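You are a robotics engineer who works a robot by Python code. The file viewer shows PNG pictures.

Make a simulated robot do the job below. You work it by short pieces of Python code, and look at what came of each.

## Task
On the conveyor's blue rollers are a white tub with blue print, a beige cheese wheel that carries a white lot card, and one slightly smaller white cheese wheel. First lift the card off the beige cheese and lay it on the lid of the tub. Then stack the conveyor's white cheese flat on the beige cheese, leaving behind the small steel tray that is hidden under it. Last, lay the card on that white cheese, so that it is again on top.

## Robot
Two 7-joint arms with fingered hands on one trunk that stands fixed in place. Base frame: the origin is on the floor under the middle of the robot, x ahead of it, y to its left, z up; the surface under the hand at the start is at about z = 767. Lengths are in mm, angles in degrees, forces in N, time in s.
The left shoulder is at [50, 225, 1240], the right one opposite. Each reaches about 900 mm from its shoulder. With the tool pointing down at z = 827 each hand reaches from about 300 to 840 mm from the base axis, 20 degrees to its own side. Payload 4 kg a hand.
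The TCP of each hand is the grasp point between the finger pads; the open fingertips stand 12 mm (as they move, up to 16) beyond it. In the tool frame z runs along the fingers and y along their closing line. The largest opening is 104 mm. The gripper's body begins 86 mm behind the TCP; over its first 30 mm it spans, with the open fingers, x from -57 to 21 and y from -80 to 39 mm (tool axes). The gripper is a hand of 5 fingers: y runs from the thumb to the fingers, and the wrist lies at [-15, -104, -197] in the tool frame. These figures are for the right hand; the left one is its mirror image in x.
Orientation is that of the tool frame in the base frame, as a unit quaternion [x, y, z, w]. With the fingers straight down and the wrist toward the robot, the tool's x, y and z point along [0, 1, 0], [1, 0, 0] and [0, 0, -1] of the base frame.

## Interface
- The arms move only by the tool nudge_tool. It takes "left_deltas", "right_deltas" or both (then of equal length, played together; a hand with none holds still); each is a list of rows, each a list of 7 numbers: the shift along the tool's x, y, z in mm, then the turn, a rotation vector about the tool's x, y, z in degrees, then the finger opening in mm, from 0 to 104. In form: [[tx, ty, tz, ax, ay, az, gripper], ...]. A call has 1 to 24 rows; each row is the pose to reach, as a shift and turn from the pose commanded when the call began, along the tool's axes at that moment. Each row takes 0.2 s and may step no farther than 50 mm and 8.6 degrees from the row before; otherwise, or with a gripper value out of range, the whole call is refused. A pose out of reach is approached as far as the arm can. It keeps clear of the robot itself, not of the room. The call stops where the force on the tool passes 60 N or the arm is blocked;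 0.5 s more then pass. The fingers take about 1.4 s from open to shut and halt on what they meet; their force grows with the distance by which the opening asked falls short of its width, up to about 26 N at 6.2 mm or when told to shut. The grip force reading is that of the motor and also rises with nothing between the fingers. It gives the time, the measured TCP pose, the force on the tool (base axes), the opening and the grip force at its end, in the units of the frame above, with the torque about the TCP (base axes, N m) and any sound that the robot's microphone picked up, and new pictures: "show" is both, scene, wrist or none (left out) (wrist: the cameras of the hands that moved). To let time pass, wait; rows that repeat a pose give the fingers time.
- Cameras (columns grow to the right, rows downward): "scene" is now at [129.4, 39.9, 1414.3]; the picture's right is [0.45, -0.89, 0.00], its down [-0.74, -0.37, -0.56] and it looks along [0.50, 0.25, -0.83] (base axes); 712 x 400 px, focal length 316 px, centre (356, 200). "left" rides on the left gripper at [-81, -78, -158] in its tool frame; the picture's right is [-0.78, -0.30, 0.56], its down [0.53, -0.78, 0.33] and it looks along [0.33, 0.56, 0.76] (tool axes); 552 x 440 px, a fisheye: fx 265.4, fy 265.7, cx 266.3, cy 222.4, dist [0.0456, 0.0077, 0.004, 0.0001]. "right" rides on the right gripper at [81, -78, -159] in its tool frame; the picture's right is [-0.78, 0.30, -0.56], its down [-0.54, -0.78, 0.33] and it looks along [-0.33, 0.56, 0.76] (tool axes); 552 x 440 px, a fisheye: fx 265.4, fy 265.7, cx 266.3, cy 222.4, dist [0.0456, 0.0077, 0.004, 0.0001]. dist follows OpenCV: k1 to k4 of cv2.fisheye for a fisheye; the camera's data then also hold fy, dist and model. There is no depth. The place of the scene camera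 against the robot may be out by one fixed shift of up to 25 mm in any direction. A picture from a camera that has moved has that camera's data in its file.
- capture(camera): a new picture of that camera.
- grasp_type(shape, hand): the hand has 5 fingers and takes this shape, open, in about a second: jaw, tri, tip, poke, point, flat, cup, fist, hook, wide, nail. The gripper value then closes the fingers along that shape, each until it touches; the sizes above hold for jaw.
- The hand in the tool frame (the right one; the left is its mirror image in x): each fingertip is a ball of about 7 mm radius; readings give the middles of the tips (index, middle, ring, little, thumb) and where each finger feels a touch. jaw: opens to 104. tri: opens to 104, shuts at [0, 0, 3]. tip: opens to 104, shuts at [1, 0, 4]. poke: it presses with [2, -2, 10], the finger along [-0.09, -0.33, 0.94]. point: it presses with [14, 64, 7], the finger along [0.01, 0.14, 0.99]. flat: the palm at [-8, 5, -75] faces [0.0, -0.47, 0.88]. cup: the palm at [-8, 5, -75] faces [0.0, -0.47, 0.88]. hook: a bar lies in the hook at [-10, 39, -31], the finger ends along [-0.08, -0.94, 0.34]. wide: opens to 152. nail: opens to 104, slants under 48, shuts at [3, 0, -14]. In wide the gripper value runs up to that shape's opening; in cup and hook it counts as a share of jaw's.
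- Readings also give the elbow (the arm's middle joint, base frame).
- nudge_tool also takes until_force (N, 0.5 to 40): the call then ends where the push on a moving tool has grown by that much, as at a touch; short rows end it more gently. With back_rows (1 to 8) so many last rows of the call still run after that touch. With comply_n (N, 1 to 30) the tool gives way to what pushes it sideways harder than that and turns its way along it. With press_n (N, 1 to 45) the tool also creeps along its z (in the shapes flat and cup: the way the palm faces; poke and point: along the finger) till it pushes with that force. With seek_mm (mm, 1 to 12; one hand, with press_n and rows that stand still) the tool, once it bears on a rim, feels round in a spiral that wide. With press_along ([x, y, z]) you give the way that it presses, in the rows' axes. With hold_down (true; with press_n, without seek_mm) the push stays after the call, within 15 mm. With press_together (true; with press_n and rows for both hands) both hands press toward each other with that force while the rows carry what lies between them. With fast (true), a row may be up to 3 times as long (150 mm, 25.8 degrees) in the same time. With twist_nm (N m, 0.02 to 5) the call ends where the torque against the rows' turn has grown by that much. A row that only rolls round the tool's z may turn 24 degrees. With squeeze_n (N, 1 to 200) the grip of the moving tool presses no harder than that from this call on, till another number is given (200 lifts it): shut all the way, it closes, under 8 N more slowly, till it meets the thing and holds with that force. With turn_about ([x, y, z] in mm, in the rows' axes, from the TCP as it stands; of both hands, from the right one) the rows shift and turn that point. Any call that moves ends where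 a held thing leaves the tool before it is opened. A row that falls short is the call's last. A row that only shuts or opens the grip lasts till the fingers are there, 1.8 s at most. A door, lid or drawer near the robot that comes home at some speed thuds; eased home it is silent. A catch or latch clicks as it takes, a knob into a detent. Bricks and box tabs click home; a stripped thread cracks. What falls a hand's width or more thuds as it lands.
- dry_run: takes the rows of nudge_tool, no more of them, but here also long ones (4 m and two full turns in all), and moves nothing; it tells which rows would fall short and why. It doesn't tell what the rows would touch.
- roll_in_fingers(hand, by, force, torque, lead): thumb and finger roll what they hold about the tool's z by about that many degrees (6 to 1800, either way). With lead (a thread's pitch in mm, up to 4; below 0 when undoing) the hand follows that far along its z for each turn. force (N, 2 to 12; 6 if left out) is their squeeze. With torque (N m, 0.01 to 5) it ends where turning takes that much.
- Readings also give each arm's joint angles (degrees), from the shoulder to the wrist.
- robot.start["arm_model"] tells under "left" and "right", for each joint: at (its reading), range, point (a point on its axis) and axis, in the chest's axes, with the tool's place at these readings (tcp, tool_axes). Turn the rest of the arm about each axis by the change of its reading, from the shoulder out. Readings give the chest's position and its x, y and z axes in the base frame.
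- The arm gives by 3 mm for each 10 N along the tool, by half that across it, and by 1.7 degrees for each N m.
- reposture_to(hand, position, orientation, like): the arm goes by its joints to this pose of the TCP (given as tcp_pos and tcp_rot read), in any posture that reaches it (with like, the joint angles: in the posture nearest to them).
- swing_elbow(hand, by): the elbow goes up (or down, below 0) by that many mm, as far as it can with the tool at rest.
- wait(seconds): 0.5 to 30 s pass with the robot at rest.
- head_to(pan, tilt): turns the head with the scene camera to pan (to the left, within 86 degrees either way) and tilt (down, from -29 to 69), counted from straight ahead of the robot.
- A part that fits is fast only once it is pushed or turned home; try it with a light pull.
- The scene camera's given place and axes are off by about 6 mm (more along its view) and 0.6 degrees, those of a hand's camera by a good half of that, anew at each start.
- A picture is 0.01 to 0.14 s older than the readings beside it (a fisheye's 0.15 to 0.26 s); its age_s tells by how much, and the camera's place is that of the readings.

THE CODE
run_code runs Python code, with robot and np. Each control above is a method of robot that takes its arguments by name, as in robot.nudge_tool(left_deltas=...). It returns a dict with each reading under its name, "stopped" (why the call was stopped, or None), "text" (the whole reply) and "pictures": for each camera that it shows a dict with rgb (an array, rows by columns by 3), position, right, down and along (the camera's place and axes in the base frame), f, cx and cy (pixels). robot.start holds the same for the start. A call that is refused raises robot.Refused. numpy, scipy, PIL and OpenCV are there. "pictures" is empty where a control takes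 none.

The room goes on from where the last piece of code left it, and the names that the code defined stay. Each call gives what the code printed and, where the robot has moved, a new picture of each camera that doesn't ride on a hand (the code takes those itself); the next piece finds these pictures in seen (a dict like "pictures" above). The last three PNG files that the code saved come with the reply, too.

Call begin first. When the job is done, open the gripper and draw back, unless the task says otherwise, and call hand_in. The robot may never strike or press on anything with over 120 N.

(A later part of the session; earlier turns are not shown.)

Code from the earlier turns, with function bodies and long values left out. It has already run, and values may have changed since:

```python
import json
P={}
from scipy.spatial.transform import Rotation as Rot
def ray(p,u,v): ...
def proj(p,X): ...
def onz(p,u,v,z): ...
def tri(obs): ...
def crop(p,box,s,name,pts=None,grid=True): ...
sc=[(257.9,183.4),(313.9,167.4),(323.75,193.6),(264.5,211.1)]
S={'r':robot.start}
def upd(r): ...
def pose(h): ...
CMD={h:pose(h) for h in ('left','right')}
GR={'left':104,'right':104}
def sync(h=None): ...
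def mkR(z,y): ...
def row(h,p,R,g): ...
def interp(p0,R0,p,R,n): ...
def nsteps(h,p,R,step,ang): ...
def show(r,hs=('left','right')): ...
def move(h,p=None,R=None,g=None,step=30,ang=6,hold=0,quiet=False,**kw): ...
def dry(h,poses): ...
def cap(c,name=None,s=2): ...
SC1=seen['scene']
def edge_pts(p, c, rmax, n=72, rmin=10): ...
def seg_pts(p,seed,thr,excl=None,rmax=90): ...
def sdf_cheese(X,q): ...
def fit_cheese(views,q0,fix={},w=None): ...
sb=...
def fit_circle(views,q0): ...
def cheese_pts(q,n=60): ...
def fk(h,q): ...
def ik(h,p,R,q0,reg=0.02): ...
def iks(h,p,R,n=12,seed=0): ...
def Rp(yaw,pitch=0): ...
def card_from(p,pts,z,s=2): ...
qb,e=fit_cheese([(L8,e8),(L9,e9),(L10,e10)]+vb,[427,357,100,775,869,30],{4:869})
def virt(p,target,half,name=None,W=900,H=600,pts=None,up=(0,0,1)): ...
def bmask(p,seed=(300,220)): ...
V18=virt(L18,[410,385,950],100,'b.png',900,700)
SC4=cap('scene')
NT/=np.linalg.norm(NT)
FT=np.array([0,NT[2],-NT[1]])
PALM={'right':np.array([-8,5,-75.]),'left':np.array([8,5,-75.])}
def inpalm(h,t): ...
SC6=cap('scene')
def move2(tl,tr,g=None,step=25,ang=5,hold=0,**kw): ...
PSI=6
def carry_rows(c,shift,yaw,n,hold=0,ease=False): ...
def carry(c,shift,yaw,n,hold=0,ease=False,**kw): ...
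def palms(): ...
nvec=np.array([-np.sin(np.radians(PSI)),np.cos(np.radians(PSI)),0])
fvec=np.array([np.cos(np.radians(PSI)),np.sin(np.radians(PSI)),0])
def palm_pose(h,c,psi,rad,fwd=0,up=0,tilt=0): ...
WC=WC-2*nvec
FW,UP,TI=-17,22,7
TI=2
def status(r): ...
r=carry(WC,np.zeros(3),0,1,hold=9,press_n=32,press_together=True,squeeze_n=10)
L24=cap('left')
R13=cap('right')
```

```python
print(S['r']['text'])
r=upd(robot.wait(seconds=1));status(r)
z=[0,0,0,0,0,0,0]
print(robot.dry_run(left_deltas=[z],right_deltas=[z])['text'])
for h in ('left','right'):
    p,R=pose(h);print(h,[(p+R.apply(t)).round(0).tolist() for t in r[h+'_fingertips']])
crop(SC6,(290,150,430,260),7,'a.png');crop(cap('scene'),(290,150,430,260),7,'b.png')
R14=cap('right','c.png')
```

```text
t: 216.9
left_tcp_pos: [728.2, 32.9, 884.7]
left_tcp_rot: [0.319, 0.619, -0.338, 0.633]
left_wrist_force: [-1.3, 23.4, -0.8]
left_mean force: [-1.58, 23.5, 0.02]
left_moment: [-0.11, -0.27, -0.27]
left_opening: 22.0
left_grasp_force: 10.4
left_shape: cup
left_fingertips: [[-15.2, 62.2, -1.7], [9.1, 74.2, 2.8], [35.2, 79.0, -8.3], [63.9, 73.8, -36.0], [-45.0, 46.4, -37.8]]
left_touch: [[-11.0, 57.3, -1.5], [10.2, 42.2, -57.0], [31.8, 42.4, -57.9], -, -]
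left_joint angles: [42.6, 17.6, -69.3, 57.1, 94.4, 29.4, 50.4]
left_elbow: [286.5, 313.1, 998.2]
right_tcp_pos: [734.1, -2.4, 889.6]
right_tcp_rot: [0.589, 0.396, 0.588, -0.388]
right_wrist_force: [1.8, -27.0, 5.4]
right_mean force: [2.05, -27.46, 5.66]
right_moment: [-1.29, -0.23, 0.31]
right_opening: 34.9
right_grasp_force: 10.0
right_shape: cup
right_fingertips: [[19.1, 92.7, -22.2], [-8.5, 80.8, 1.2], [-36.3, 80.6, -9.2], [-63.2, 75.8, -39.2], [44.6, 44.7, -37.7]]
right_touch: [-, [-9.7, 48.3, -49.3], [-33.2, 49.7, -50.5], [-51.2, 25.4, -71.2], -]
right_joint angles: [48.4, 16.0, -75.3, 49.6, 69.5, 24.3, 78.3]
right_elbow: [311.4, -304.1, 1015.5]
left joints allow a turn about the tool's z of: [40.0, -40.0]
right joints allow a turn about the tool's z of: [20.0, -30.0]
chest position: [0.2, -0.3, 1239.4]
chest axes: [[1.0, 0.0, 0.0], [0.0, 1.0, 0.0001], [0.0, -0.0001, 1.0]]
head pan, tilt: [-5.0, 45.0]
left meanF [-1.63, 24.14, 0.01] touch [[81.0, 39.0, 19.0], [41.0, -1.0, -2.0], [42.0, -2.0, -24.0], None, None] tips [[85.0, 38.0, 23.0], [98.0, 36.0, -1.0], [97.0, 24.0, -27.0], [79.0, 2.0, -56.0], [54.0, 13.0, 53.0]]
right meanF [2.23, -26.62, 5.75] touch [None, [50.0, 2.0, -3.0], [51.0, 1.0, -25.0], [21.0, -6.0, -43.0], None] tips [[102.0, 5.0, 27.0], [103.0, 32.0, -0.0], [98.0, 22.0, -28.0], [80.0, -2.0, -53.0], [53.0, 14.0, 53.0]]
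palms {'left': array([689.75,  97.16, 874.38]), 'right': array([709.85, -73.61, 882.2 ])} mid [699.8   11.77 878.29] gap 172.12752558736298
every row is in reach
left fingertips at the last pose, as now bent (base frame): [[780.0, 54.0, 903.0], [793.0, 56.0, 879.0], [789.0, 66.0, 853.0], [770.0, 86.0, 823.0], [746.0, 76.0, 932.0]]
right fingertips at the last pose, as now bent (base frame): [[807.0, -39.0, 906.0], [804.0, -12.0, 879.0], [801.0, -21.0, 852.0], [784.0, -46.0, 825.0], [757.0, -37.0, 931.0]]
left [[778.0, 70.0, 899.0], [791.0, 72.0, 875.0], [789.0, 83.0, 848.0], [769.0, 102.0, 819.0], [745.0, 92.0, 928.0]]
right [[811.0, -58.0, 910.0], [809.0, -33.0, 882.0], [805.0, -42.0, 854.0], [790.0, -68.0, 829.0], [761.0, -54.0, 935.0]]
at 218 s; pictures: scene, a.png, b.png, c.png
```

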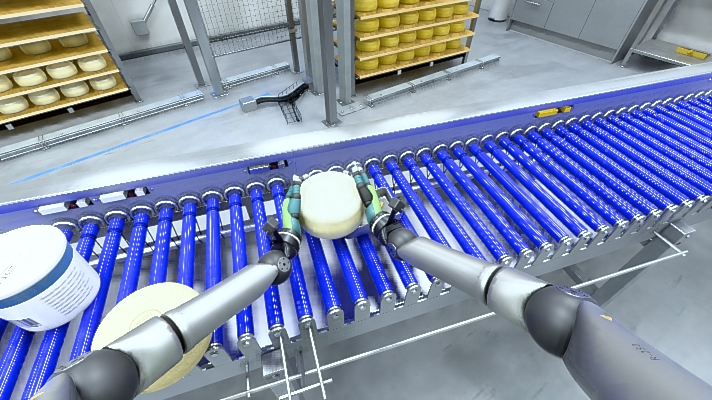

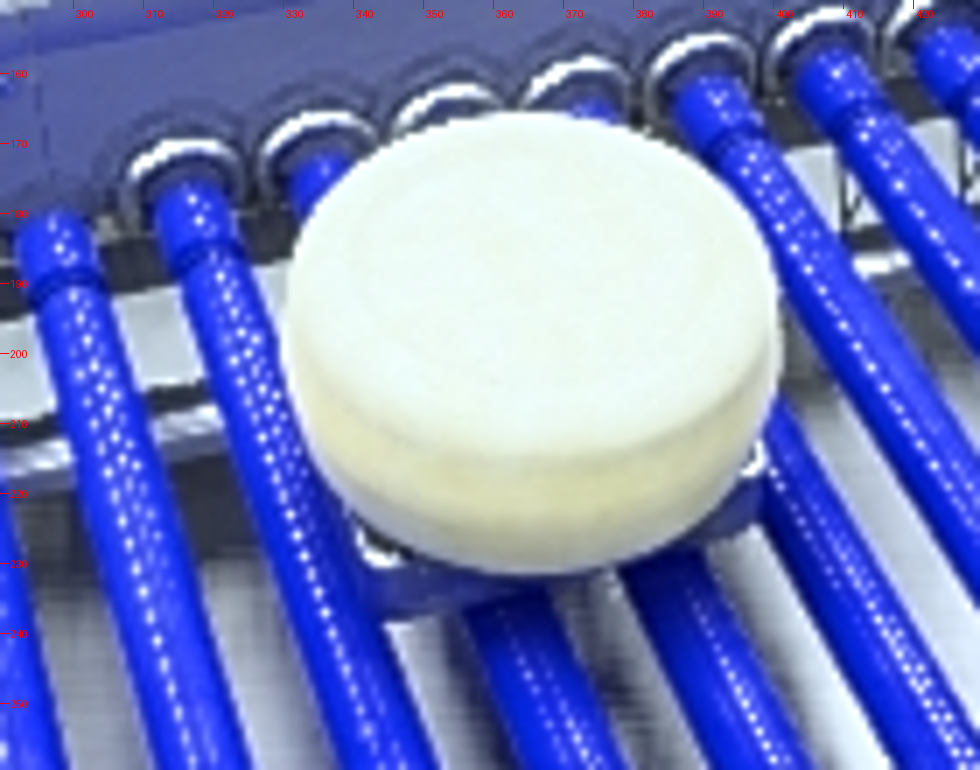

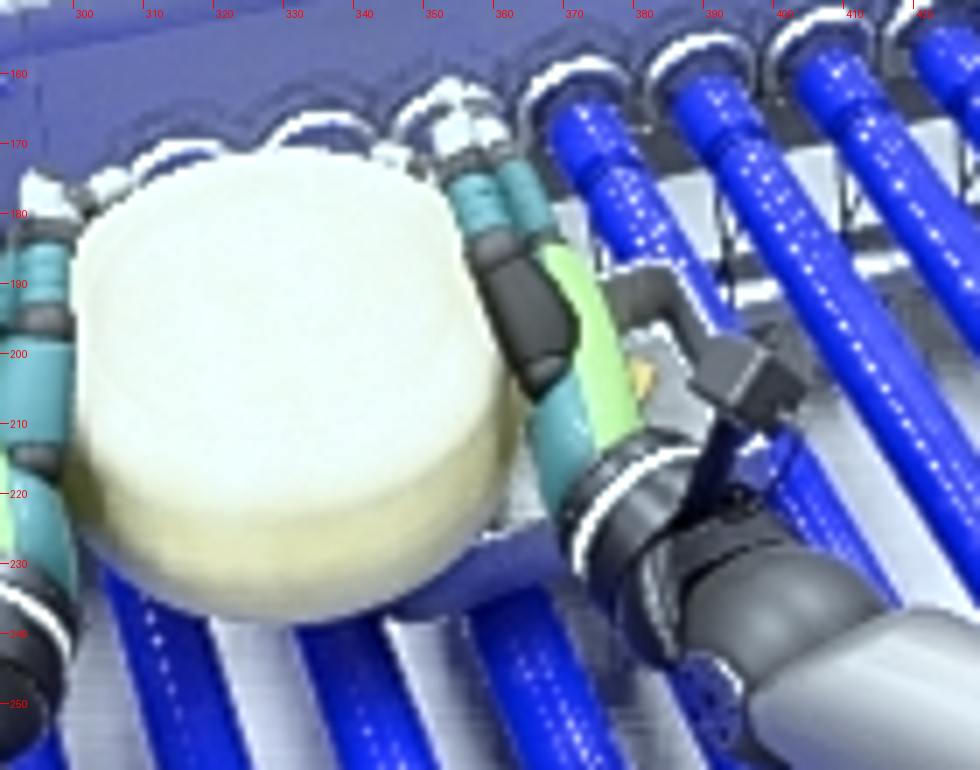

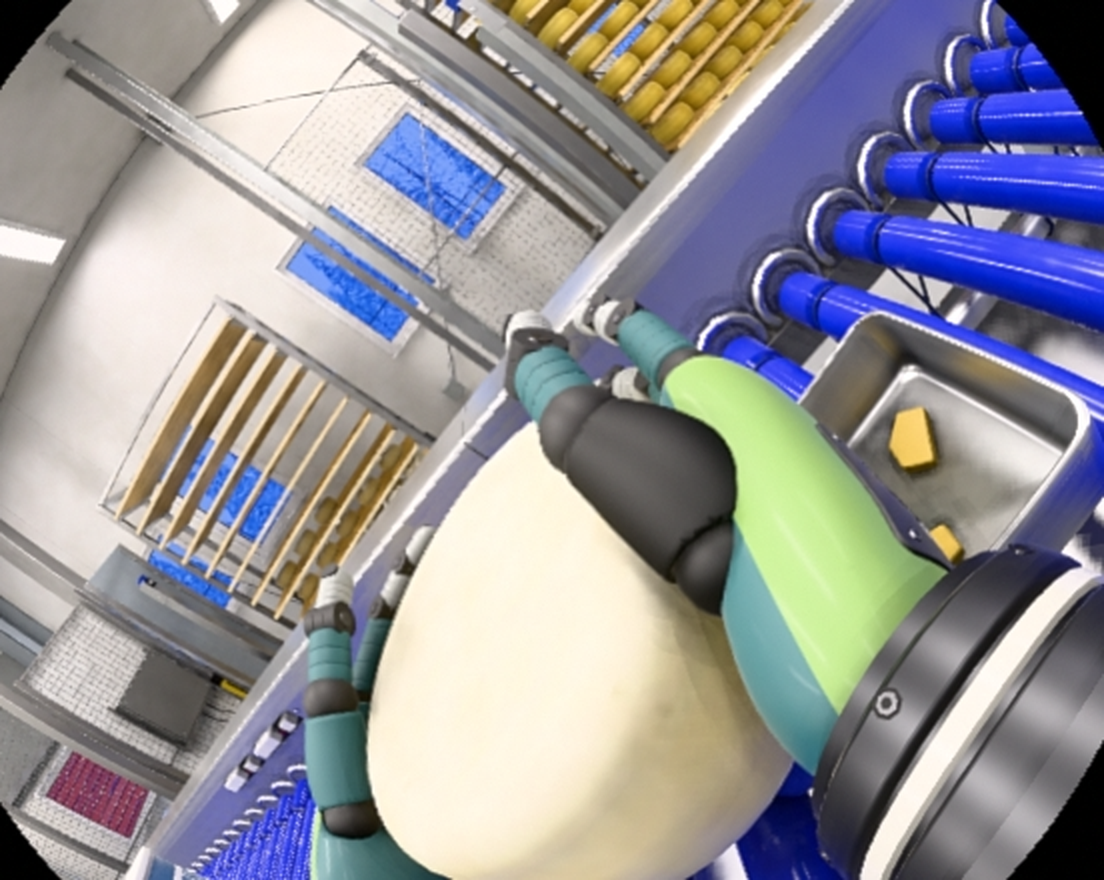

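```python
import re
def cmd_from_dry():
    t=robot.dry_run(left_deltas=[[0,0,0,0,0,0,GR['left']]],right_deltas=[[0,0,0,0,0,0,GR['right']]])['text']
    for h in ('left','right'):
        m=re.search(h+r' fingertips at the last pose.*?: (\[\[.*?\]\])',t); B=np.array(json.loads(m.group(1)))
        R=CMD[h][1]; p=(B-R.apply(np.array(S['r'][h+'_fingertips']))); CMD[h]=(p.mean(0),R)
        print(h,'cmd',p.mean(0),'+-',p.std(0),'meas',pose(h)[0])
cmd_from_dry()
def both(dl,dr,n,hold=2,**kw):
    T={'left':CMD['left'][0]+dl,'right':CMD['right'][0]+dr}
    rows={h+'_deltas':[row(h,a,b,GR[h]) for a,b in interp(*CMD[h],T[h],CMD[h][1],n)+[(T[h],CMD[h][1])]*hold] for h in T}
    r=upd(robot.nudge_tool(**rows,**kw))
    for h in T: CMD[h]=(T[h],CMD[h][1])
    show(r);status(r)
    if r['stopped']: cmd_from_dry()
    return r
r=both(-4*nvec,4*nvec,4)
if not r['stopped']:
    r=both(np.array([0,0,12.]),np.array([0,0,12.]),8)
L25=cap('left');R15=cap('right')
c=np.array([717,13,865.])
virt(L25,c,170,'a.png',1000,700);virt(R15,c,170,'b.png',1000,700);
```

```text
left cmd [729.07  16.91 889.2 ] +- [0.63 0.42 0.3 ] meas [728.2  32.9 884.7]
right cmd [729.2   16.68 888.95] +- [0.58 0.3  0.54] meas [734.1  -2.4 889.6]
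t 219.2 stopped: None
left pos [728.6, 32.9, 884.4] y [ 0.82  0.57 -0.01] z [ 0.57 -0.82  0.03] F [-3.9, 31.8, 0.4] M [0.01, -0.22, -0.33] open 22.0 gf 9.3 q [42.5, 17.5, -69.0, 57.1, 94.7, 29.4, 49.8] elb [286.9, 315.2, 992.2]
right pos [732.7, -1.3, 889.1] y [ 0.92 -0.38  0.01] z [ 0.38  0.92 -0.01] F [4.2, -32.6, 5.1] M [-1.35, -0.3, 0.42] open 35.0 gf 9.8 q [48.4, 16.0, -75.2, 49.7, 69.4, 24.2, 78.0] elb [311.4, -304.1, 1015.5]
left_touch [[-10.9, 57.9, -1.9], [9.7, 42.1, -57.0], [32.0, 41.6, -57.0], [49.6, 19.2, -72.1], None]
right_touch [None, [-10.3, 49.9, -48.7], [-32.6, 49.2, -49.4], [-51.0, 26.2, -71.1], None]
left meanF [-3.55, 30.52, 0.36] touch [[81.0, 40.0, 19.0], [41.0, -2.0, -2.0], [41.0, -1.0, -24.0], [14.0, -4.0, -42.0], None] tips [[85.0, 38.0, 23.0], [98.0, 36.0, -1.0], [97.0, 24.0, -27.0], [79.0, 2.0, -56.0], [54.0, 13.0, 53.0]]
right meanF [3.92, -31.19, 4.61] touch [None, [52.0, 2.0, -2.0], [51.0, 2.0, -25.0], [21.0, -7.0, -43.0], None] tips [[102.0, 5.0, 27.0], [103.0, 32.0, -0.0], [98.0, 22.0, -28.0], [80.0, -2.0, -53.0], [53.0, 14.0, 53.0]]
palms {'left': array([690.03,  97.13, 874.34]), 'right': array([708.7 , -72.6 , 881.75])} mid [699.36  12.26 878.04] gap 170.9125899065272
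t 221.3 stopped: None
left pos [729.8, 34.0, 892.4] y [ 0.82  0.57 -0.01] z [ 0.57 -0.82  0.02] F [-4.6, 31.0, -9.9] M [0.13, -0.11, -0.41] open 21.5 gf 9.6 q [42.1, 18.5, -67.4, 59.8, 97.6, 27.7, 45.5] elb [282.2, 318.1, 993.3]
right pos [731.1, -0.8, 892.2] y [ 0.92 -0.38 -0.02] z [0.38 0.92 0.01] F [5.0, -30.2, -11.9] M [-0.11, -0.21, 0.33] open 34.7 gf 9.9 q [47.6, 16.6, -73.9, 51.6, 70.4, 23.5, 77.8] elb [305.3, -308.3, 1012.2]
left_touch [[-9.6, 57.0, -0.7], [10.0, 41.3, -56.1], [31.8, 41.9, -57.3], [49.7, 20.3, -71.5], None]
right_touch [None, [-9.0, 48.6, -50.0], [-33.4, 49.2, -49.8], [-51.0, 25.9, -71.4], None]
left meanF [-4.06, 31.06, -10.52] touch [[81.0, 41.0, 18.0], [41.0, -0.0, -2.0], [41.0, -2.0, -24.0], [15.0, -4.0, -42.0], None] tips [[84.0, 39.0, 22.0], [97.0, 36.0, -2.0], [97.0, 24.0, -28.0], [78.0, 1.0, -56.0], [54.0, 13.0, 53.0]]
right meanF [3.97, -30.93, -11.43] touch [None, [50.0, 2.0, -1.0], [51.0, 1.0, -25.0], [20.0, -7.0, -43.0], None] tips [[102.0, 5.0, 27.0], [104.0, 30.0, -2.0], [99.0, 21.0, -27.0], [80.0, -2.0, -56.0], [53.0, 14.0, 53.0]]
palms {'left': array([691.5 ,  98.48, 882.93]), 'right': array([706.81, -71.81, 883.15])} mid [699.15  13.34 883.04] gap 170.96972402345878
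at 221 s; pictures: scene, a.png, b.png
```

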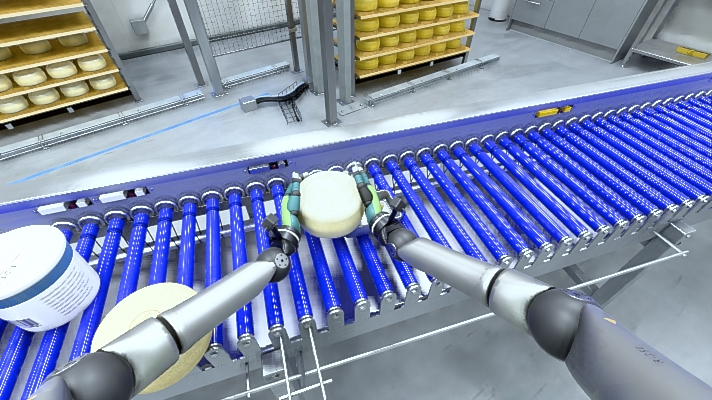

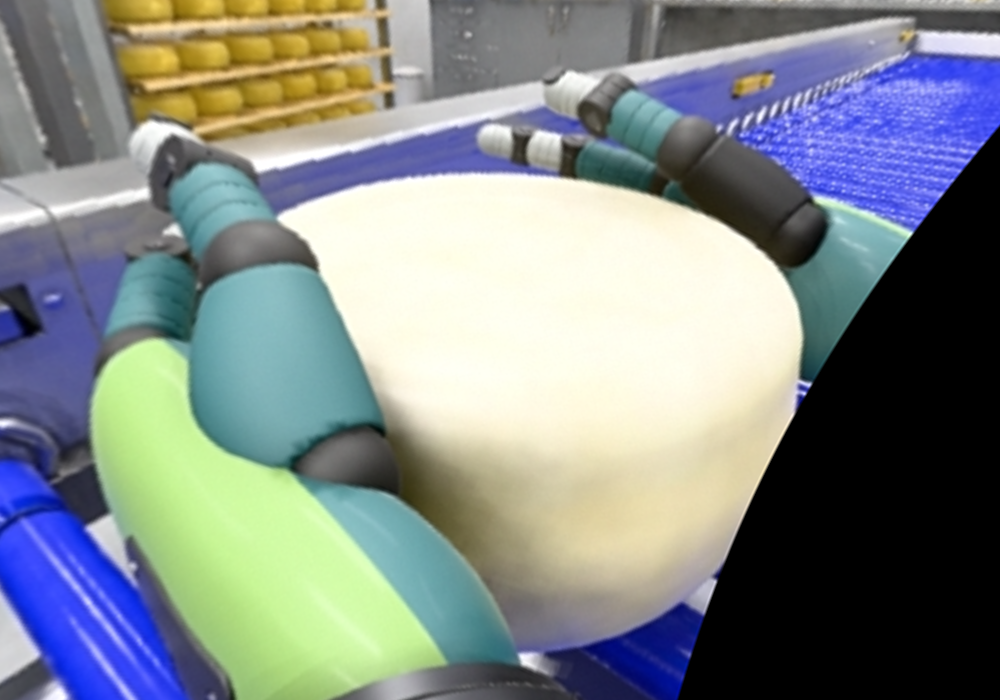

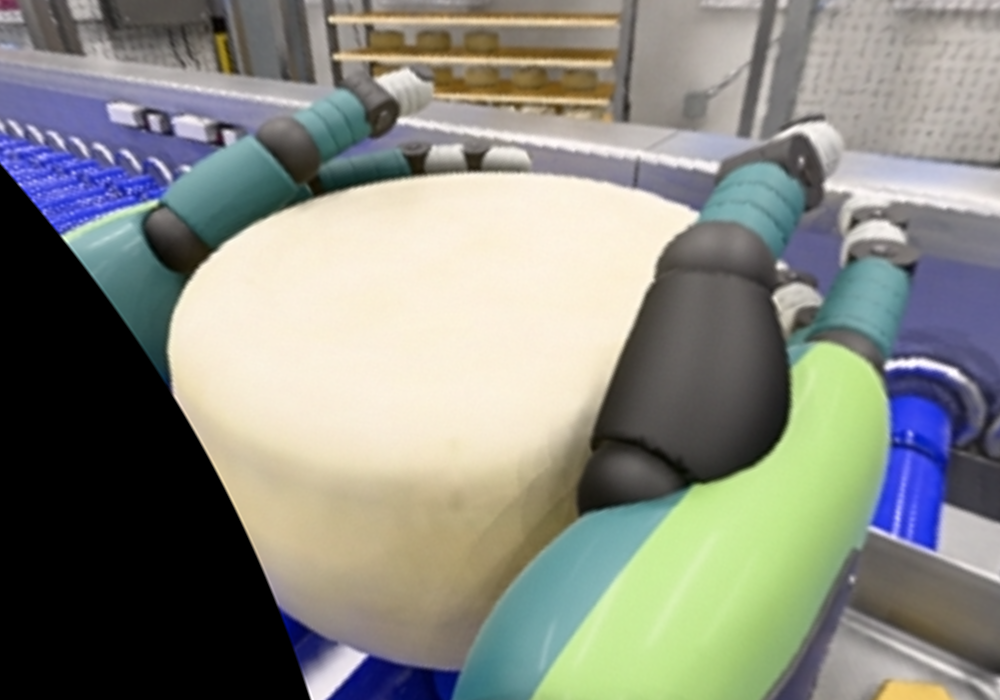

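```python
def inhand(name):
    p=cap('right'); pp,R=pose('right'); 
    return virt(p,(palms()['left']+palms()['right'])/2+17*FV()+[0,0,-20],170,name,1000,700)
def FV():
    pl=palms();n=pl['left']-pl['right'];n[2]=0;n/=np.linalg.norm(n);return np.cross(n,[0,0,1])
inhand('a.png')
r=upd(robot.wait(seconds=3));status(r)
if r['left_mean force'][2]+r['right_mean force'][2]<-19:
    r=both(np.array([0,0,35.]),np.array([0,0,35.]),8)
inhand('b.png')
virt(cap('scene'),[717,-20,870],220,'c.png',1000,700);
```

```text
left meanF [-4.32, 31.09, -10.05] touch [[81.0, 41.0, 18.0], [41.0, -0.0, -2.0], [41.0, -1.0, -23.0], [16.0, -5.0, -42.0], None] tips [[84.0, 39.0, 22.0], [97.0, 36.0, -2.0], [97.0, 24.0, -28.0], [78.0, 1.0, -56.0], [54.0, 13.0, 53.0]]
right meanF [4.51, -31.0, -11.47] touch [None, [51.0, 2.0, -2.0], [50.0, 1.0, -25.0], [20.0, -6.0, -44.0], None] tips [[102.0, 5.0, 27.0], [104.0, 30.0, -2.0], [99.0, 21.0, -27.0], [80.0, -2.0, -56.0], [53.0, 14.0, 53.0]]
palms {'left': array([691.6 ,  98.48, 882.93]), 'right': array([706.81, -71.81, 883.15])} mid [699.2   13.34 883.04] gap 170.9607980029243
t 226.5 stopped: None
left pos [730.4, 32.6, 926.4] y [ 0.82  0.57 -0.01] z [ 0.57 -0.82  0.02] F [-3.7, 33.2, -8.9] M [0.12, -0.11, -0.47] open 21.5 gf 9.9 q [41.8, 20.6, -63.6, 66.9, 107.9, 25.4, 32.7] elb [279.8, 328.4, 997.7]
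right pos [732.1, -1.4, 927.1] y [ 0.92 -0.38 -0.02] z [0.38 0.92 0.01] F [3.7, -32.5, -12.6] M [-0.13, -0.24, 0.37] open 35.3 gf 9.8 q [45.9, 18.8, -66.3, 59.5, 75.0, 16.8, 67.9] elb [299.3, -324.2, 1012.5]
left_touch [[-9.9, 55.1, -0.8], [9.6, 41.2, -56.0], [32.1, 42.1, -57.9], [49.7, 20.9, -71.4], None]
right_touch [None, [-10.0, 49.6, -50.1], [-33.5, 48.4, -49.6], [-51.1, 26.2, -71.9], None]
left meanF [-4.38, 32.98, -9.67] touch [[79.0, 42.0, 18.0], [41.0, -0.0, -2.0], [41.0, -2.0, -24.0], [16.0, -4.0, -42.0], None] tips [[84.0, 39.0, 22.0], [97.0, 36.0, -2.0], [97.0, 24.0, -28.0], [78.0, 1.0, -56.0], [54.0, 13.0, 53.0]]
right meanF [4.27, -32.72, -12.32] touch [None, [51.0, 1.0, -2.0], [50.0, 2.0, -26.0], [20.0, -7.0, -43.0], None] tips [[102.0, 5.0, 27.0], [104.0, 30.0, -2.0], [99.0, 21.0, -27.0], [80.0, -2.0, -56.0], [53.0, 14.0, 53.0]]
palms {'left': array([691.97,  97.02, 917.08]), 'right': array([707.81, -72.41, 918.05])} mid [699.89  12.31 917.56] gap 170.16919736402846
at 227 s; pictures: scene, a.png, b.png, c.png
```

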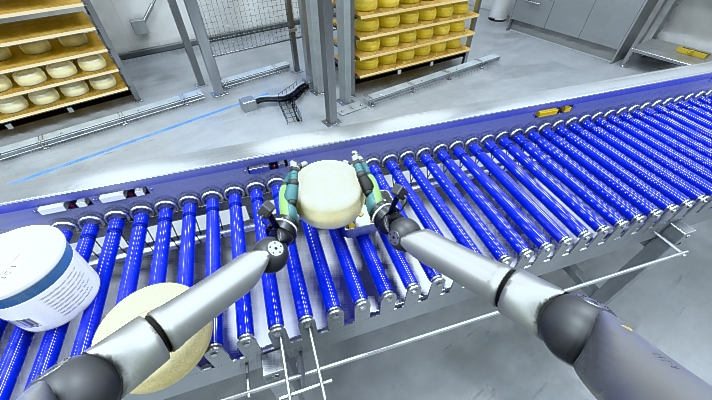

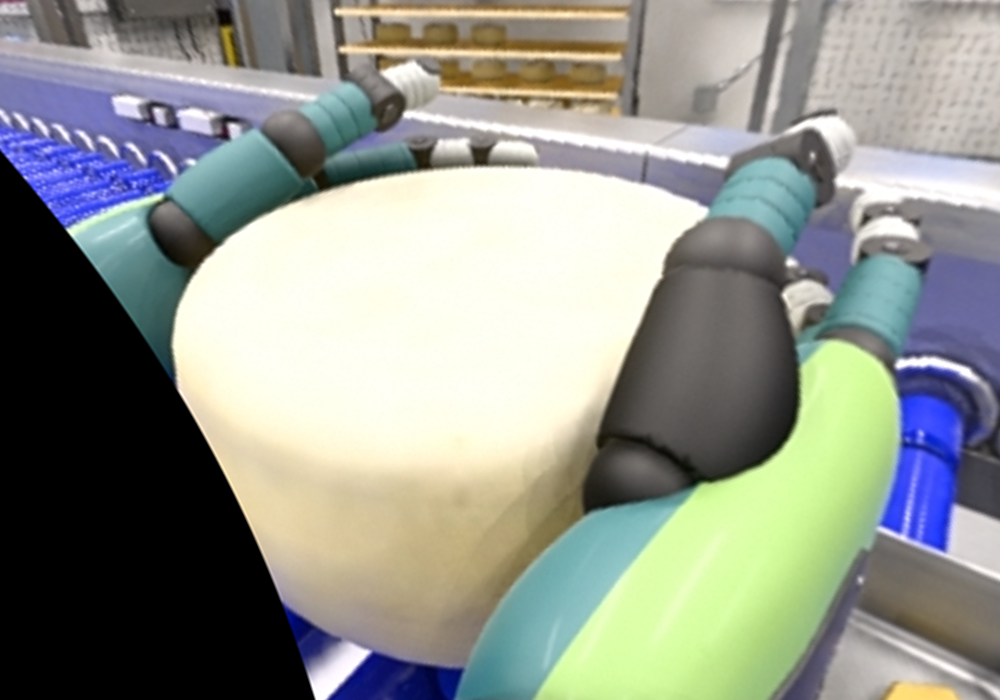

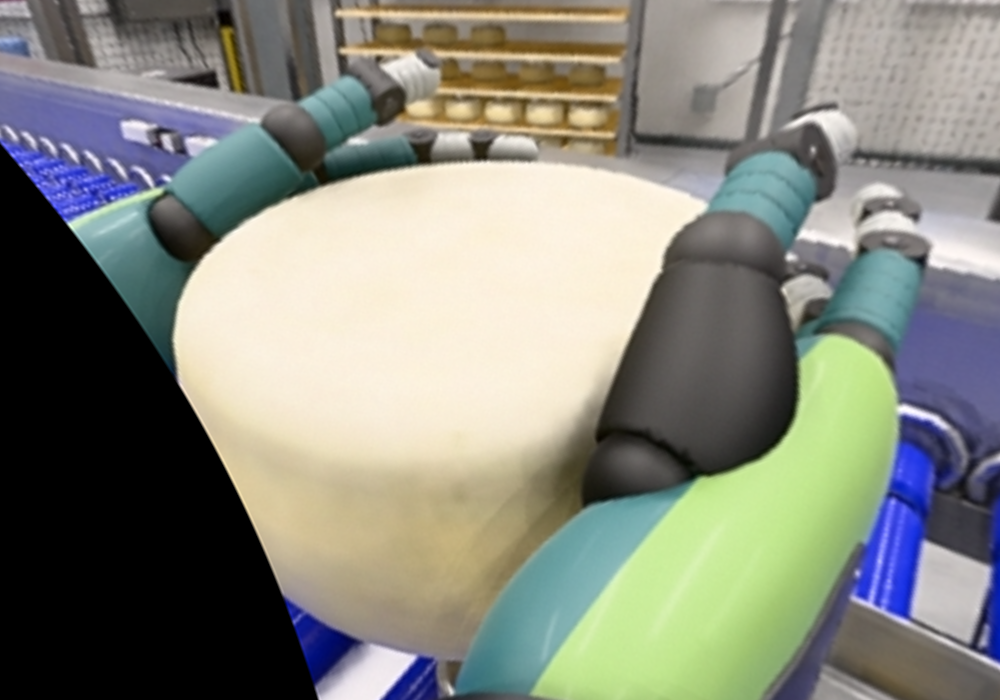

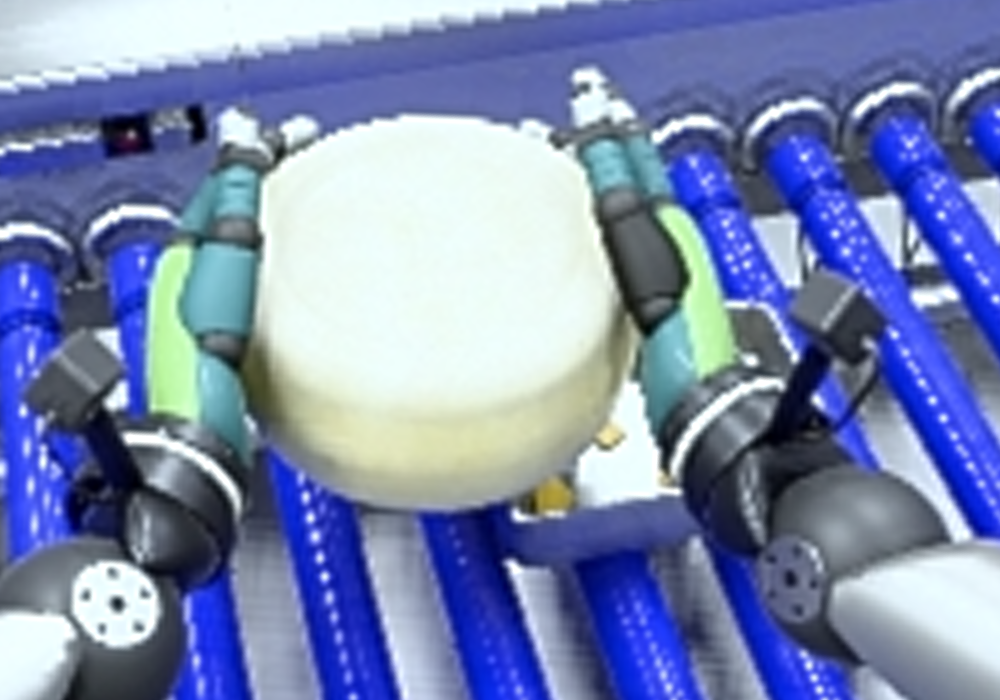

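```python
r=upd(robot.head_to(pan=26.7,tilt=55.7))
def NV():
    n=CMD['right'][1].apply(NT)-CMD['left'][1].apply(NT);n[2]=0;return n/np.linalg.norm(n)
def cen():
    pl=palms();n=NV();return (pl['left']+pl['right'])/2+17*np.cross(n,[0,0,1])+[0,0,-22]
def forces(r):
    fl=np.array(r.get('left_mean force',r['left_wrist_force']));fr=np.array(r.get('right_mean force',r['right_wrist_force']));n=NV()
    return (fl@n-fr@n)/2,-(fl[2]+fr[2]),(fl+fr)[:2]
def seg(shift,yaw,n=6,Ft=32,hold=2,dsq=None,**kw):
    c=cen();nv=NV();sq,wt,_=forces(S['r'])
    if dsq is None: dsq=float(np.clip((Ft-sq)*0.45,-4,3))
    rows={};T={}
    for h,s in (('left',-1),('right',1)):
        p0,R0=CMD[h];rows[h+'_deltas']=[]
        for i in list(range(1,n+1))+[n]*hold:
            k=i/n;Rz=Rot.from_rotvec([0,0,yaw*k],degrees=True)
            p=c+np.array(shift)*k+Rz.apply(p0+s*nv*dsq*k-c);R=Rz*R0
            rows[h+'_deltas'].append(row(h,p,R,GR[h]))
        T[h]=(p,R)
    r=upd(robot.nudge_tool(**rows,**kw));CMD.update(T)
    if r['stopped']: print('!!',r['stopped']);
    sq,wt,lat=forces(r);pl=palms()
    print('c',cen(),'psi %.1f sq %.1f wt %.1f gap %.1f dz %.1f df %.1f'%(np.degrees(np.arctan2(-NV()[0],NV()[1])),sq,wt,np.linalg.norm(pl['left']-pl['right']),pl['left'][2]-pl['right'][2],(pl['left']-pl['right'])@np.cross(NV(),[0,0,1])),lat,'qL',np.round(r['left_joint angles']),'qR',np.round(r['right_joint angles']))
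    return r,(not r['stopped']) and 22<sq<48 and 18<wt<26
r=upd(robot.wait(seconds=0.5))
c0=cen();print(c0)
goal=np.array([430,359,940.])
r,ok=seg([-15,15,25],1.5)
if ok: r,ok=seg([-20,25,18],2.5)
for k in range(3):
    if not ok: break
    d=goal-cen();m=np.linalg.norm(d);psi=np.degrees(np.arctan2(-NV()[0],NV()[1]));fr=min(1,42/m)
    r,ok=seg(d*fr,(42-psi)*fr)
status(r)
inhand('a.png');
```

```text
[716.76  14.21 895.55]
c [701.42  29.13 921.5 ] psi 7.5 sq 32.9 wt 22.3 gap 171.5 dz -0.2 df 3.0 [-0.51  0.12] qL [ 41.  26. -64.  76. 120.  28.  22.] qR [ 42.  19. -58.  67.  83.  11.  53.]
c [681.3   54.37 940.82] psi 10.0 sq 31.6 wt 21.9 gap 170.0 dz 0.6 df 4.8 [0.25 0.18] qL [ 40.  31. -64.  85. 127.  33.  15.] qR [ 40.  18. -54.  72. 104.   7.  29.]
c [656.    85.87 940.76] psi 13.4 sq 33.1 wt 22.6 gap 169.6 dz 0.7 df 4.2 [-0.83  0.88] qL [ 36.  36. -63.  93. 129.  38.  12.] qR [ 41.  18. -60.  75. 111.  10.  24.]
c [628.89 117.65 939.89] psi 16.8 sq 34.1 wt 22.5 gap 171.2 dz 0.5 df 2.3 [-0.4  -0.42] qL [ 32.  41. -62.  99. 129.  43.  13.] qR [ 41.  17. -63.  77. 113.  10.  22.]
c [602.15 149.13 941.24] psi 20.2 sq 33.7 wt 21.8 gap 170.9 dz 0.3 df 3.2 [-0.55 -0.14] qL [ 29.  46. -61. 105. 128.  48.  14.] qR [ 41.  15. -65.  78. 113.  10.  21.]
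left meanF [-11.05, 31.85, -9.75] touch [[79.0, 42.0, 18.0], [41.0, 0.0, -1.0], [41.0, -1.0, -24.0], [16.0, -5.0, -41.0], None] tips [[83.0, 40.0, 22.0], [97.0, 38.0, -1.0], [95.0, 27.0, -27.0], [78.0, 5.0, -55.0], [54.0, 13.0, 53.0]]
right meanF [10.5, -31.99, -12.07] touch [None, [51.0, 1.0, -3.0], [50.0, 1.0, -25.0], [20.0, -6.0, -43.0], None] tips [[102.0, 5.0, 27.0], [104.0, 30.0, -2.0], [98.0, 21.0, -28.0], [80.0, -2.0, -56.0], [53.0, 14.0, 53.0]]
palms {'left': array([558.24, 223.99, 963.4 ]), 'right': array([614.16,  62.54, 963.09])} mid [586.2  143.27 963.24] gap 170.86104757843506
at 237 s; pictures: scene, a.png
```

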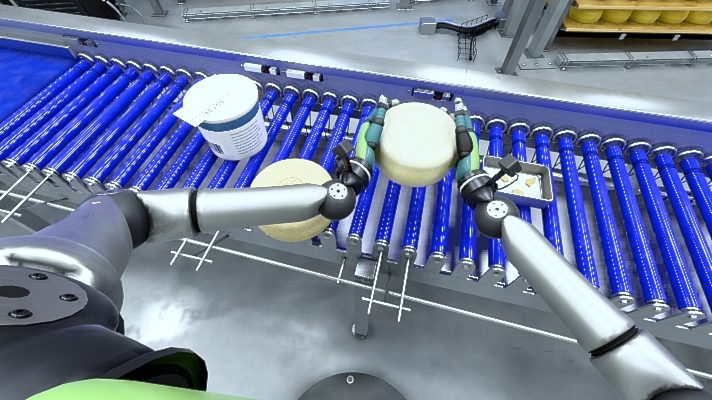

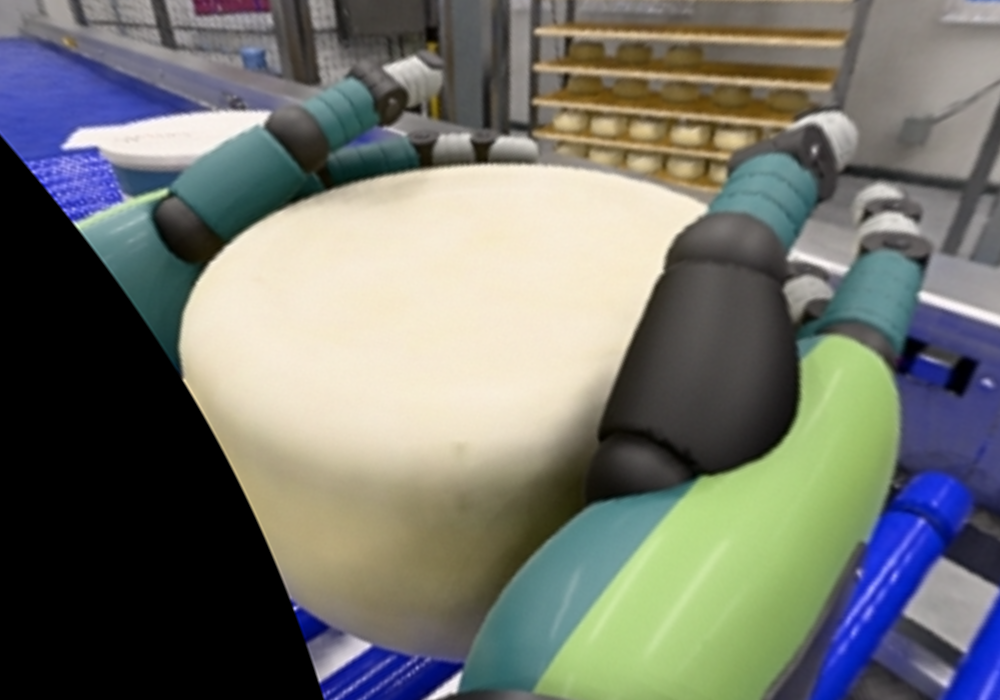

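```python
sc0=np.array([onz(P['scene'],*a,869) for a in sc]).mean(0)
off=np.array([425.0,353.8,869])-sc0; print('scene offset',off)
print(onz(SC4,290.6,186.9,869)+off, onz(V18,445,597,869))
sb2=np.array([(233,450),(250,365),(640,170),(740,210),(810,285),(852,380),(858,460),(825,570),(760,650),(660,718),(535,745),(410,722),(310,650),(255,555)])/7-.5+np.array([215,135])
a,_=fit_cheese([(SC1,sb)],[427,357,100,772,869,30],{2:100,3:772,4:869,5:35});b,_=fit_cheese([(SC4,sb2)],[427,357,100,772,869,30],{2:100,3:772,4:869,5:35})
print(a,b,b[:2]-a[:2]+qb[:2])
BC=np.r_[b[:2]-a[:2]+qb[:2],869]
goal=np.array([BC[0],BC[1],940.])
ok=True
for k in range(8):
    d=goal-cen();m=np.linalg.norm(d);psi=np.degrees(np.arctan2(-NV()[0],NV()[1]));fr=min(1,42/m)
    if not ok or m<4: break
    r,ok=seg(d*fr,(42-psi)*fr)
status(r)
inhand('a.png');
virt(cap('left'),cen()-[0,0,30],170,'b.png',1000,700);
virt(cap('scene'),cen(),200,'c.png',1000,700);
```

```text
scene offset [-0.92  6.9   0.  ]
[428.33 355.56 869.  ] [426.27 361.46 869.  ]
[428.36 349.99  99.77 772.02 868.94  35.06] [433.3  353.96  99.4  772.03 868.92  35.09] [431.99 360.91]
c [575.33 181.76 940.27] psi 23.6 sq 33.8 wt 21.5 gap 171.6 dz -0.7 df 1.2 [-0.57  0.  ] qL [ 24.  51. -60. 110. 126.  52.  16.] qR [ 42.  13. -68.  79. 115.  11.  20.]
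c [550.05 214.73 940.64] psi 26.9 sq 32.4 wt 22.1 gap 169.8 dz -0.4 df 3.1 [-0.21  0.72] qL [ 19.  56. -58. 114. 126.  56.  18.] qR [ 42.  10. -71.  79. 116.  11.  18.]
c [523.08 247.34 940.96] psi 30.3 sq 33.0 wt 22.0 gap 170.6 dz 0.3 df 1.2 [-0.1   0.39] qL [ 16.  61. -58. 118. 124.  61.  21.] qR [ 42.   7. -72.  78. 115.  10.  18.]
c [497.61 280.13 939.79] psi 33.7 sq 32.2 wt 21.9 gap 169.9 dz -0.7 df 1.5 [-0.21  0.41] qL [ 11.  66. -58. 120. 123.  66.  25.] qR [ 42.   4. -74.  77. 115.  10.  17.]
c [470.47 311.55 940.97] psi 37.0 sq 32.3 wt 21.8 gap 171.2 dz 0.7 df 0.7 [-0.2  0.3] qL [  6.  72. -57. 123. 122.  71.  30.] qR [ 42.   0. -76.  75. 115.   9.  17.]
c [444.54 344.97 939.95] psi 40.4 sq 32.1 wt 22.3 gap 170.2 dz -0.5 df 1.6 [0.07 0.16] qL [  2.  77. -58. 124. 121.  76.  34.] qR [ 46.  -3. -84.  72. 105.  12.  33.]
c [431.25 360.64 939.7 ] psi 42.0 sq 31.2 wt 22.1 gap 171.1 dz 0.2 df 0.9 [-0.3  -0.16] qL [ -0.  79. -58. 125. 120.  78.  37.] qR [ 48.  -5. -87.  70. 104.  14.  36.]
left meanF [-19.1, 24.79, -10.08] touch [[79.0, 42.0, 18.0], [40.0, -2.0, -2.0], [41.0, -2.0, -24.0], [19.0, -4.0, -43.0], None] tips [[83.0, 40.0, 22.0], [97.0, 38.0, -1.0], [94.0, 27.0, -28.0], [78.0, 5.0, -55.0], [54.0, 13.0, 53.0]]
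right meanF [18.8, -24.95, -12.0] touch [None, [49.0, 2.0, -1.0], [51.0, 1.0, -25.0], [21.0, -7.0, -42.0], None] tips [[102.0, 5.0, 27.0], [104.0, 32.0, -2.0], [98.0, 22.0, -29.0], [80.0, -2.0, -56.0], [53.0, 14.0, 53.0]]
palms {'left': array([361.7 , 413.14, 961.81]), 'right': array([475.53, 285.39, 961.58])} mid [418.62 349.27 961.7 ] gap 171.10376578465244
at 249 s; pictures: scene, a.png, b.png, c.png
```

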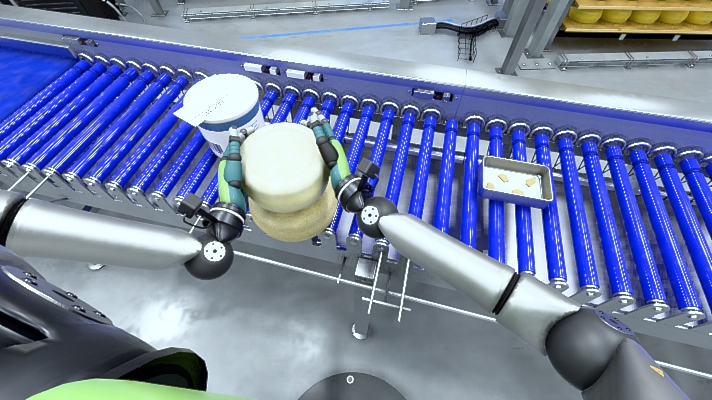

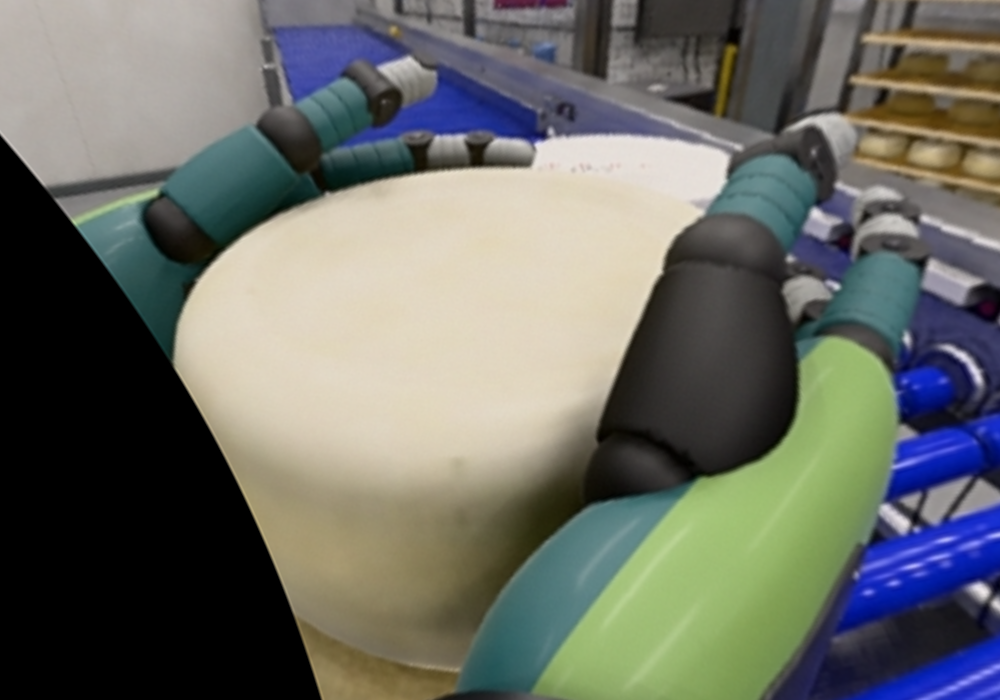

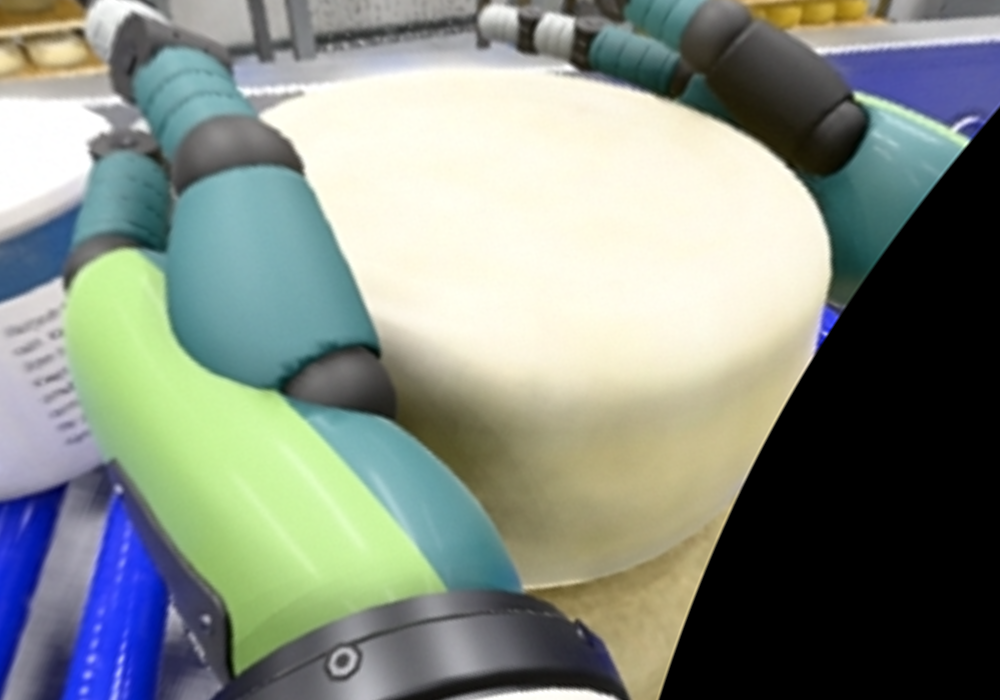

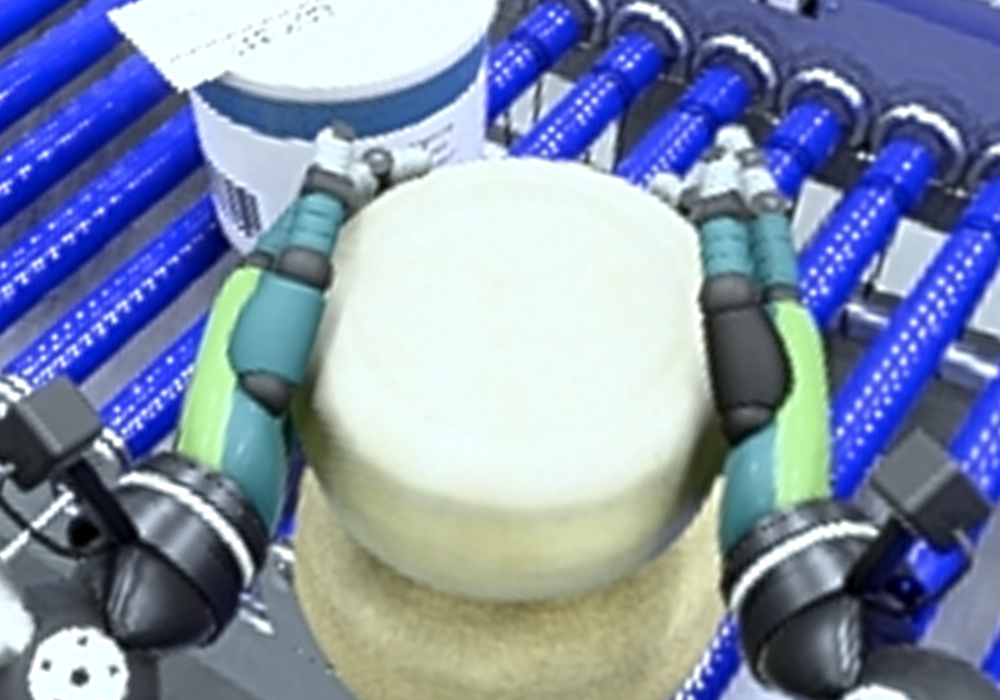

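```python
SC7=cap('scene');Vs=virt(SC7,cen(),200,None,1000,700)
ew=np.array([(360,210),(420,172),(480,159),(520,157),(600,170),(660,198),(695,225),(312,470),(350,535),(420,582),(510,603),(600,590),(670,545),(715,485)],float)
w,e=fit_cheese([(Vs,ew)],[431,360,91,898,982,22],{3:898,4:982,5:22});print(w,e)
# same fit for the wheel at its first place, to learn the bias of this fit
Vq=virt(SC6,[727.5,-79,860],200,None,1000,700)
eq=np.array([(283,340),(300,250),(360,180),(430,146),(510,137),(600,152),(690,205),(738,290),(742,360),(715,450),(640,530),(510,565),(400,545),(320,470)],float)
print(fit_cheese([(Vq,eq)],[727,-80,91,818,902,22],{3:818,4:902,5:22}))
print('beige in scene coords',b)
virt(SC7,cen(),200,'a.png',1000,800,pts=np.r_[cheese_pts(w),cheese_pts(b)[60:]]);
```

```text
[429.44 349.39  90.41 897.96 982.05  21.96] 0.9290983412887392
(array([731.85, -84.07,  90.86, 817.97, 902.03,  21.97]), np.float64(0.8863889763362423))
beige in scene coords [433.3  353.96  99.4  772.03 868.92  35.09]
at 249 s; pictures: a.png
```

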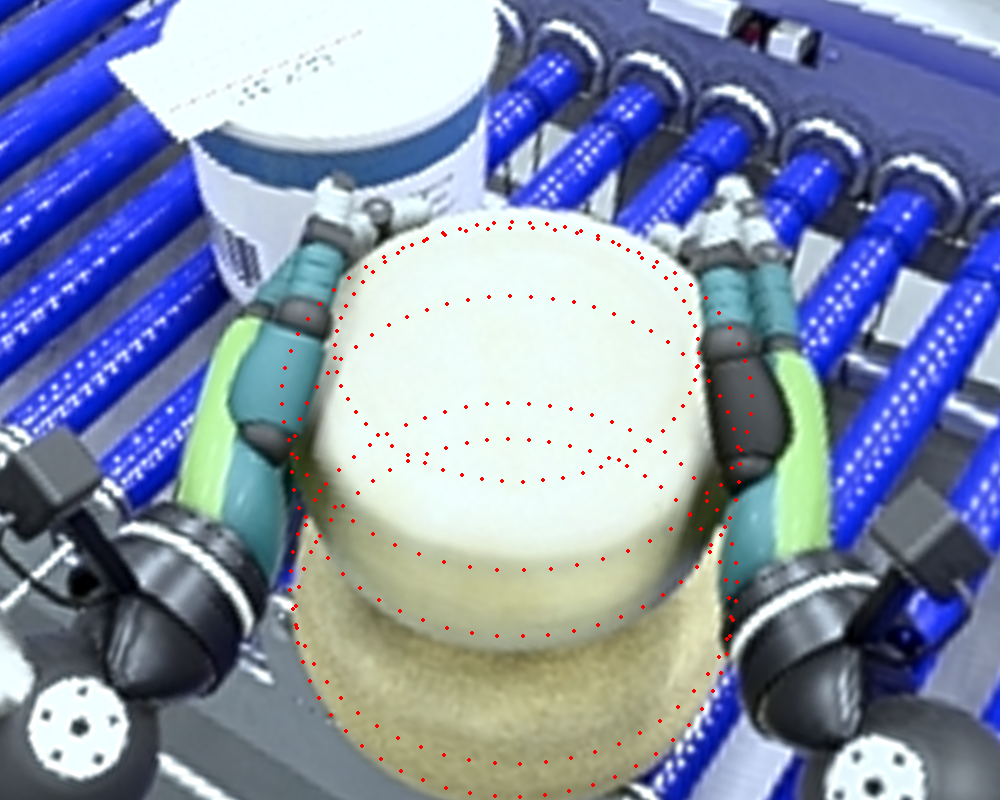

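```python
r,ok=seg([4,4,-16],0,n=6)
for k in range(10):
    r,ok=seg([0,0,-3.5],0,n=3,hold=2,dsq=0)
    sq,wt,lat=forces(r)
    if r['stopped'] or wt<5: break
status(r)
inhand('a.png');
virt(cap('left'),cen()-[0,0,30],170,'b.png',1000,700);
virt(cap('scene'),cen(),200,'c.png',1000,800);
```

```text
c [434.43 364.52 923.22] psi 42.0 sq 31.9 wt 22.1 gap 171.3 dz 1.1 df 0.7 [ 0.03 -0.15] qL [ -0.  77. -58. 122. 119.  77.  39.] qR [ 48.  -7. -88.  66.  93.  14.  48.]
c [434.56 365.11 919.91] psi 42.0 sq 31.2 wt 22.4 gap 171.3 dz 1.1 df 1.0 [-0.85  0.46] qL [ -0.  77. -58. 121. 118.  77.  39.] qR [ 48.  -7. -89.  65.  91.  15.  51.]
c [434.52 364.87 915.75] psi 42.0 sq 30.6 wt 20.5 gap 172.7 dz 0.0 df 0.5 [0.23 0.57] qL [ -0.  76. -58. 120. 118.  77.  39.] qR [ 48.  -7. -90.  65.  90.  16.  52.]
c [434.66 365.49 914.16] psi 42.0 sq 31.2 wt 14.1 gap 171.0 dz 0.2 df 0.5 [-0.14  1.78] qL [ -0.  76. -58. 120. 119.  77.  39.] qR [ 48.  -7. -90.  64.  90.  15.  52.]
c [435.48 365.02 912.58] psi 42.0 sq 31.9 wt 7.1 gap 170.4 dz -2.0 df -0.3 [-0.25  2.49] qL [ -0.  76. -58. 120. 119.  77.  39.] qR [ 48.  -7. -90.  64.  90.  15.  52.]
c [435.14 366.19 912.27] psi 42.0 sq 31.4 wt -3.5 gap 171.5 dz -1.2 df -0.1 [-2.35  1.35] qL [ -0.  76. -58. 120. 118.  77.  38.] qR [ 48.  -8. -90.  64.  89.  15.  52.]
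left meanF [-19.71, 26.29, 0.56] touch [[78.0, 40.0, 19.0], [40.0, -2.0, -2.0], [40.0, -1.0, -23.0], [20.0, -4.0, -43.0], None] tips [[83.0, 39.0, 23.0], [98.0, 37.0, -3.0], [95.0, 26.0, -28.0], [78.0, 5.0, -55.0], [54.0, 13.0, 53.0]]
right meanF [17.36, -24.94, 2.97] touch [None, [50.0, 2.0, -2.0], [50.0, 1.0, -25.0], [20.0, -6.0, -43.0], None] tips [[102.0, 5.0, 27.0], [104.0, 32.0, -2.0], [98.0, 22.0, -28.0], [79.0, -1.0, -56.0], [53.0, 14.0, 53.0]]
palms {'left': array([365.1 , 418.52, 933.64]), 'right': array([479.91, 291.11, 934.89])} mid [422.51 354.82 934.27] gap 171.51443949226348
at 257 s; pictures: scene, a.png, b.png, c.png
```

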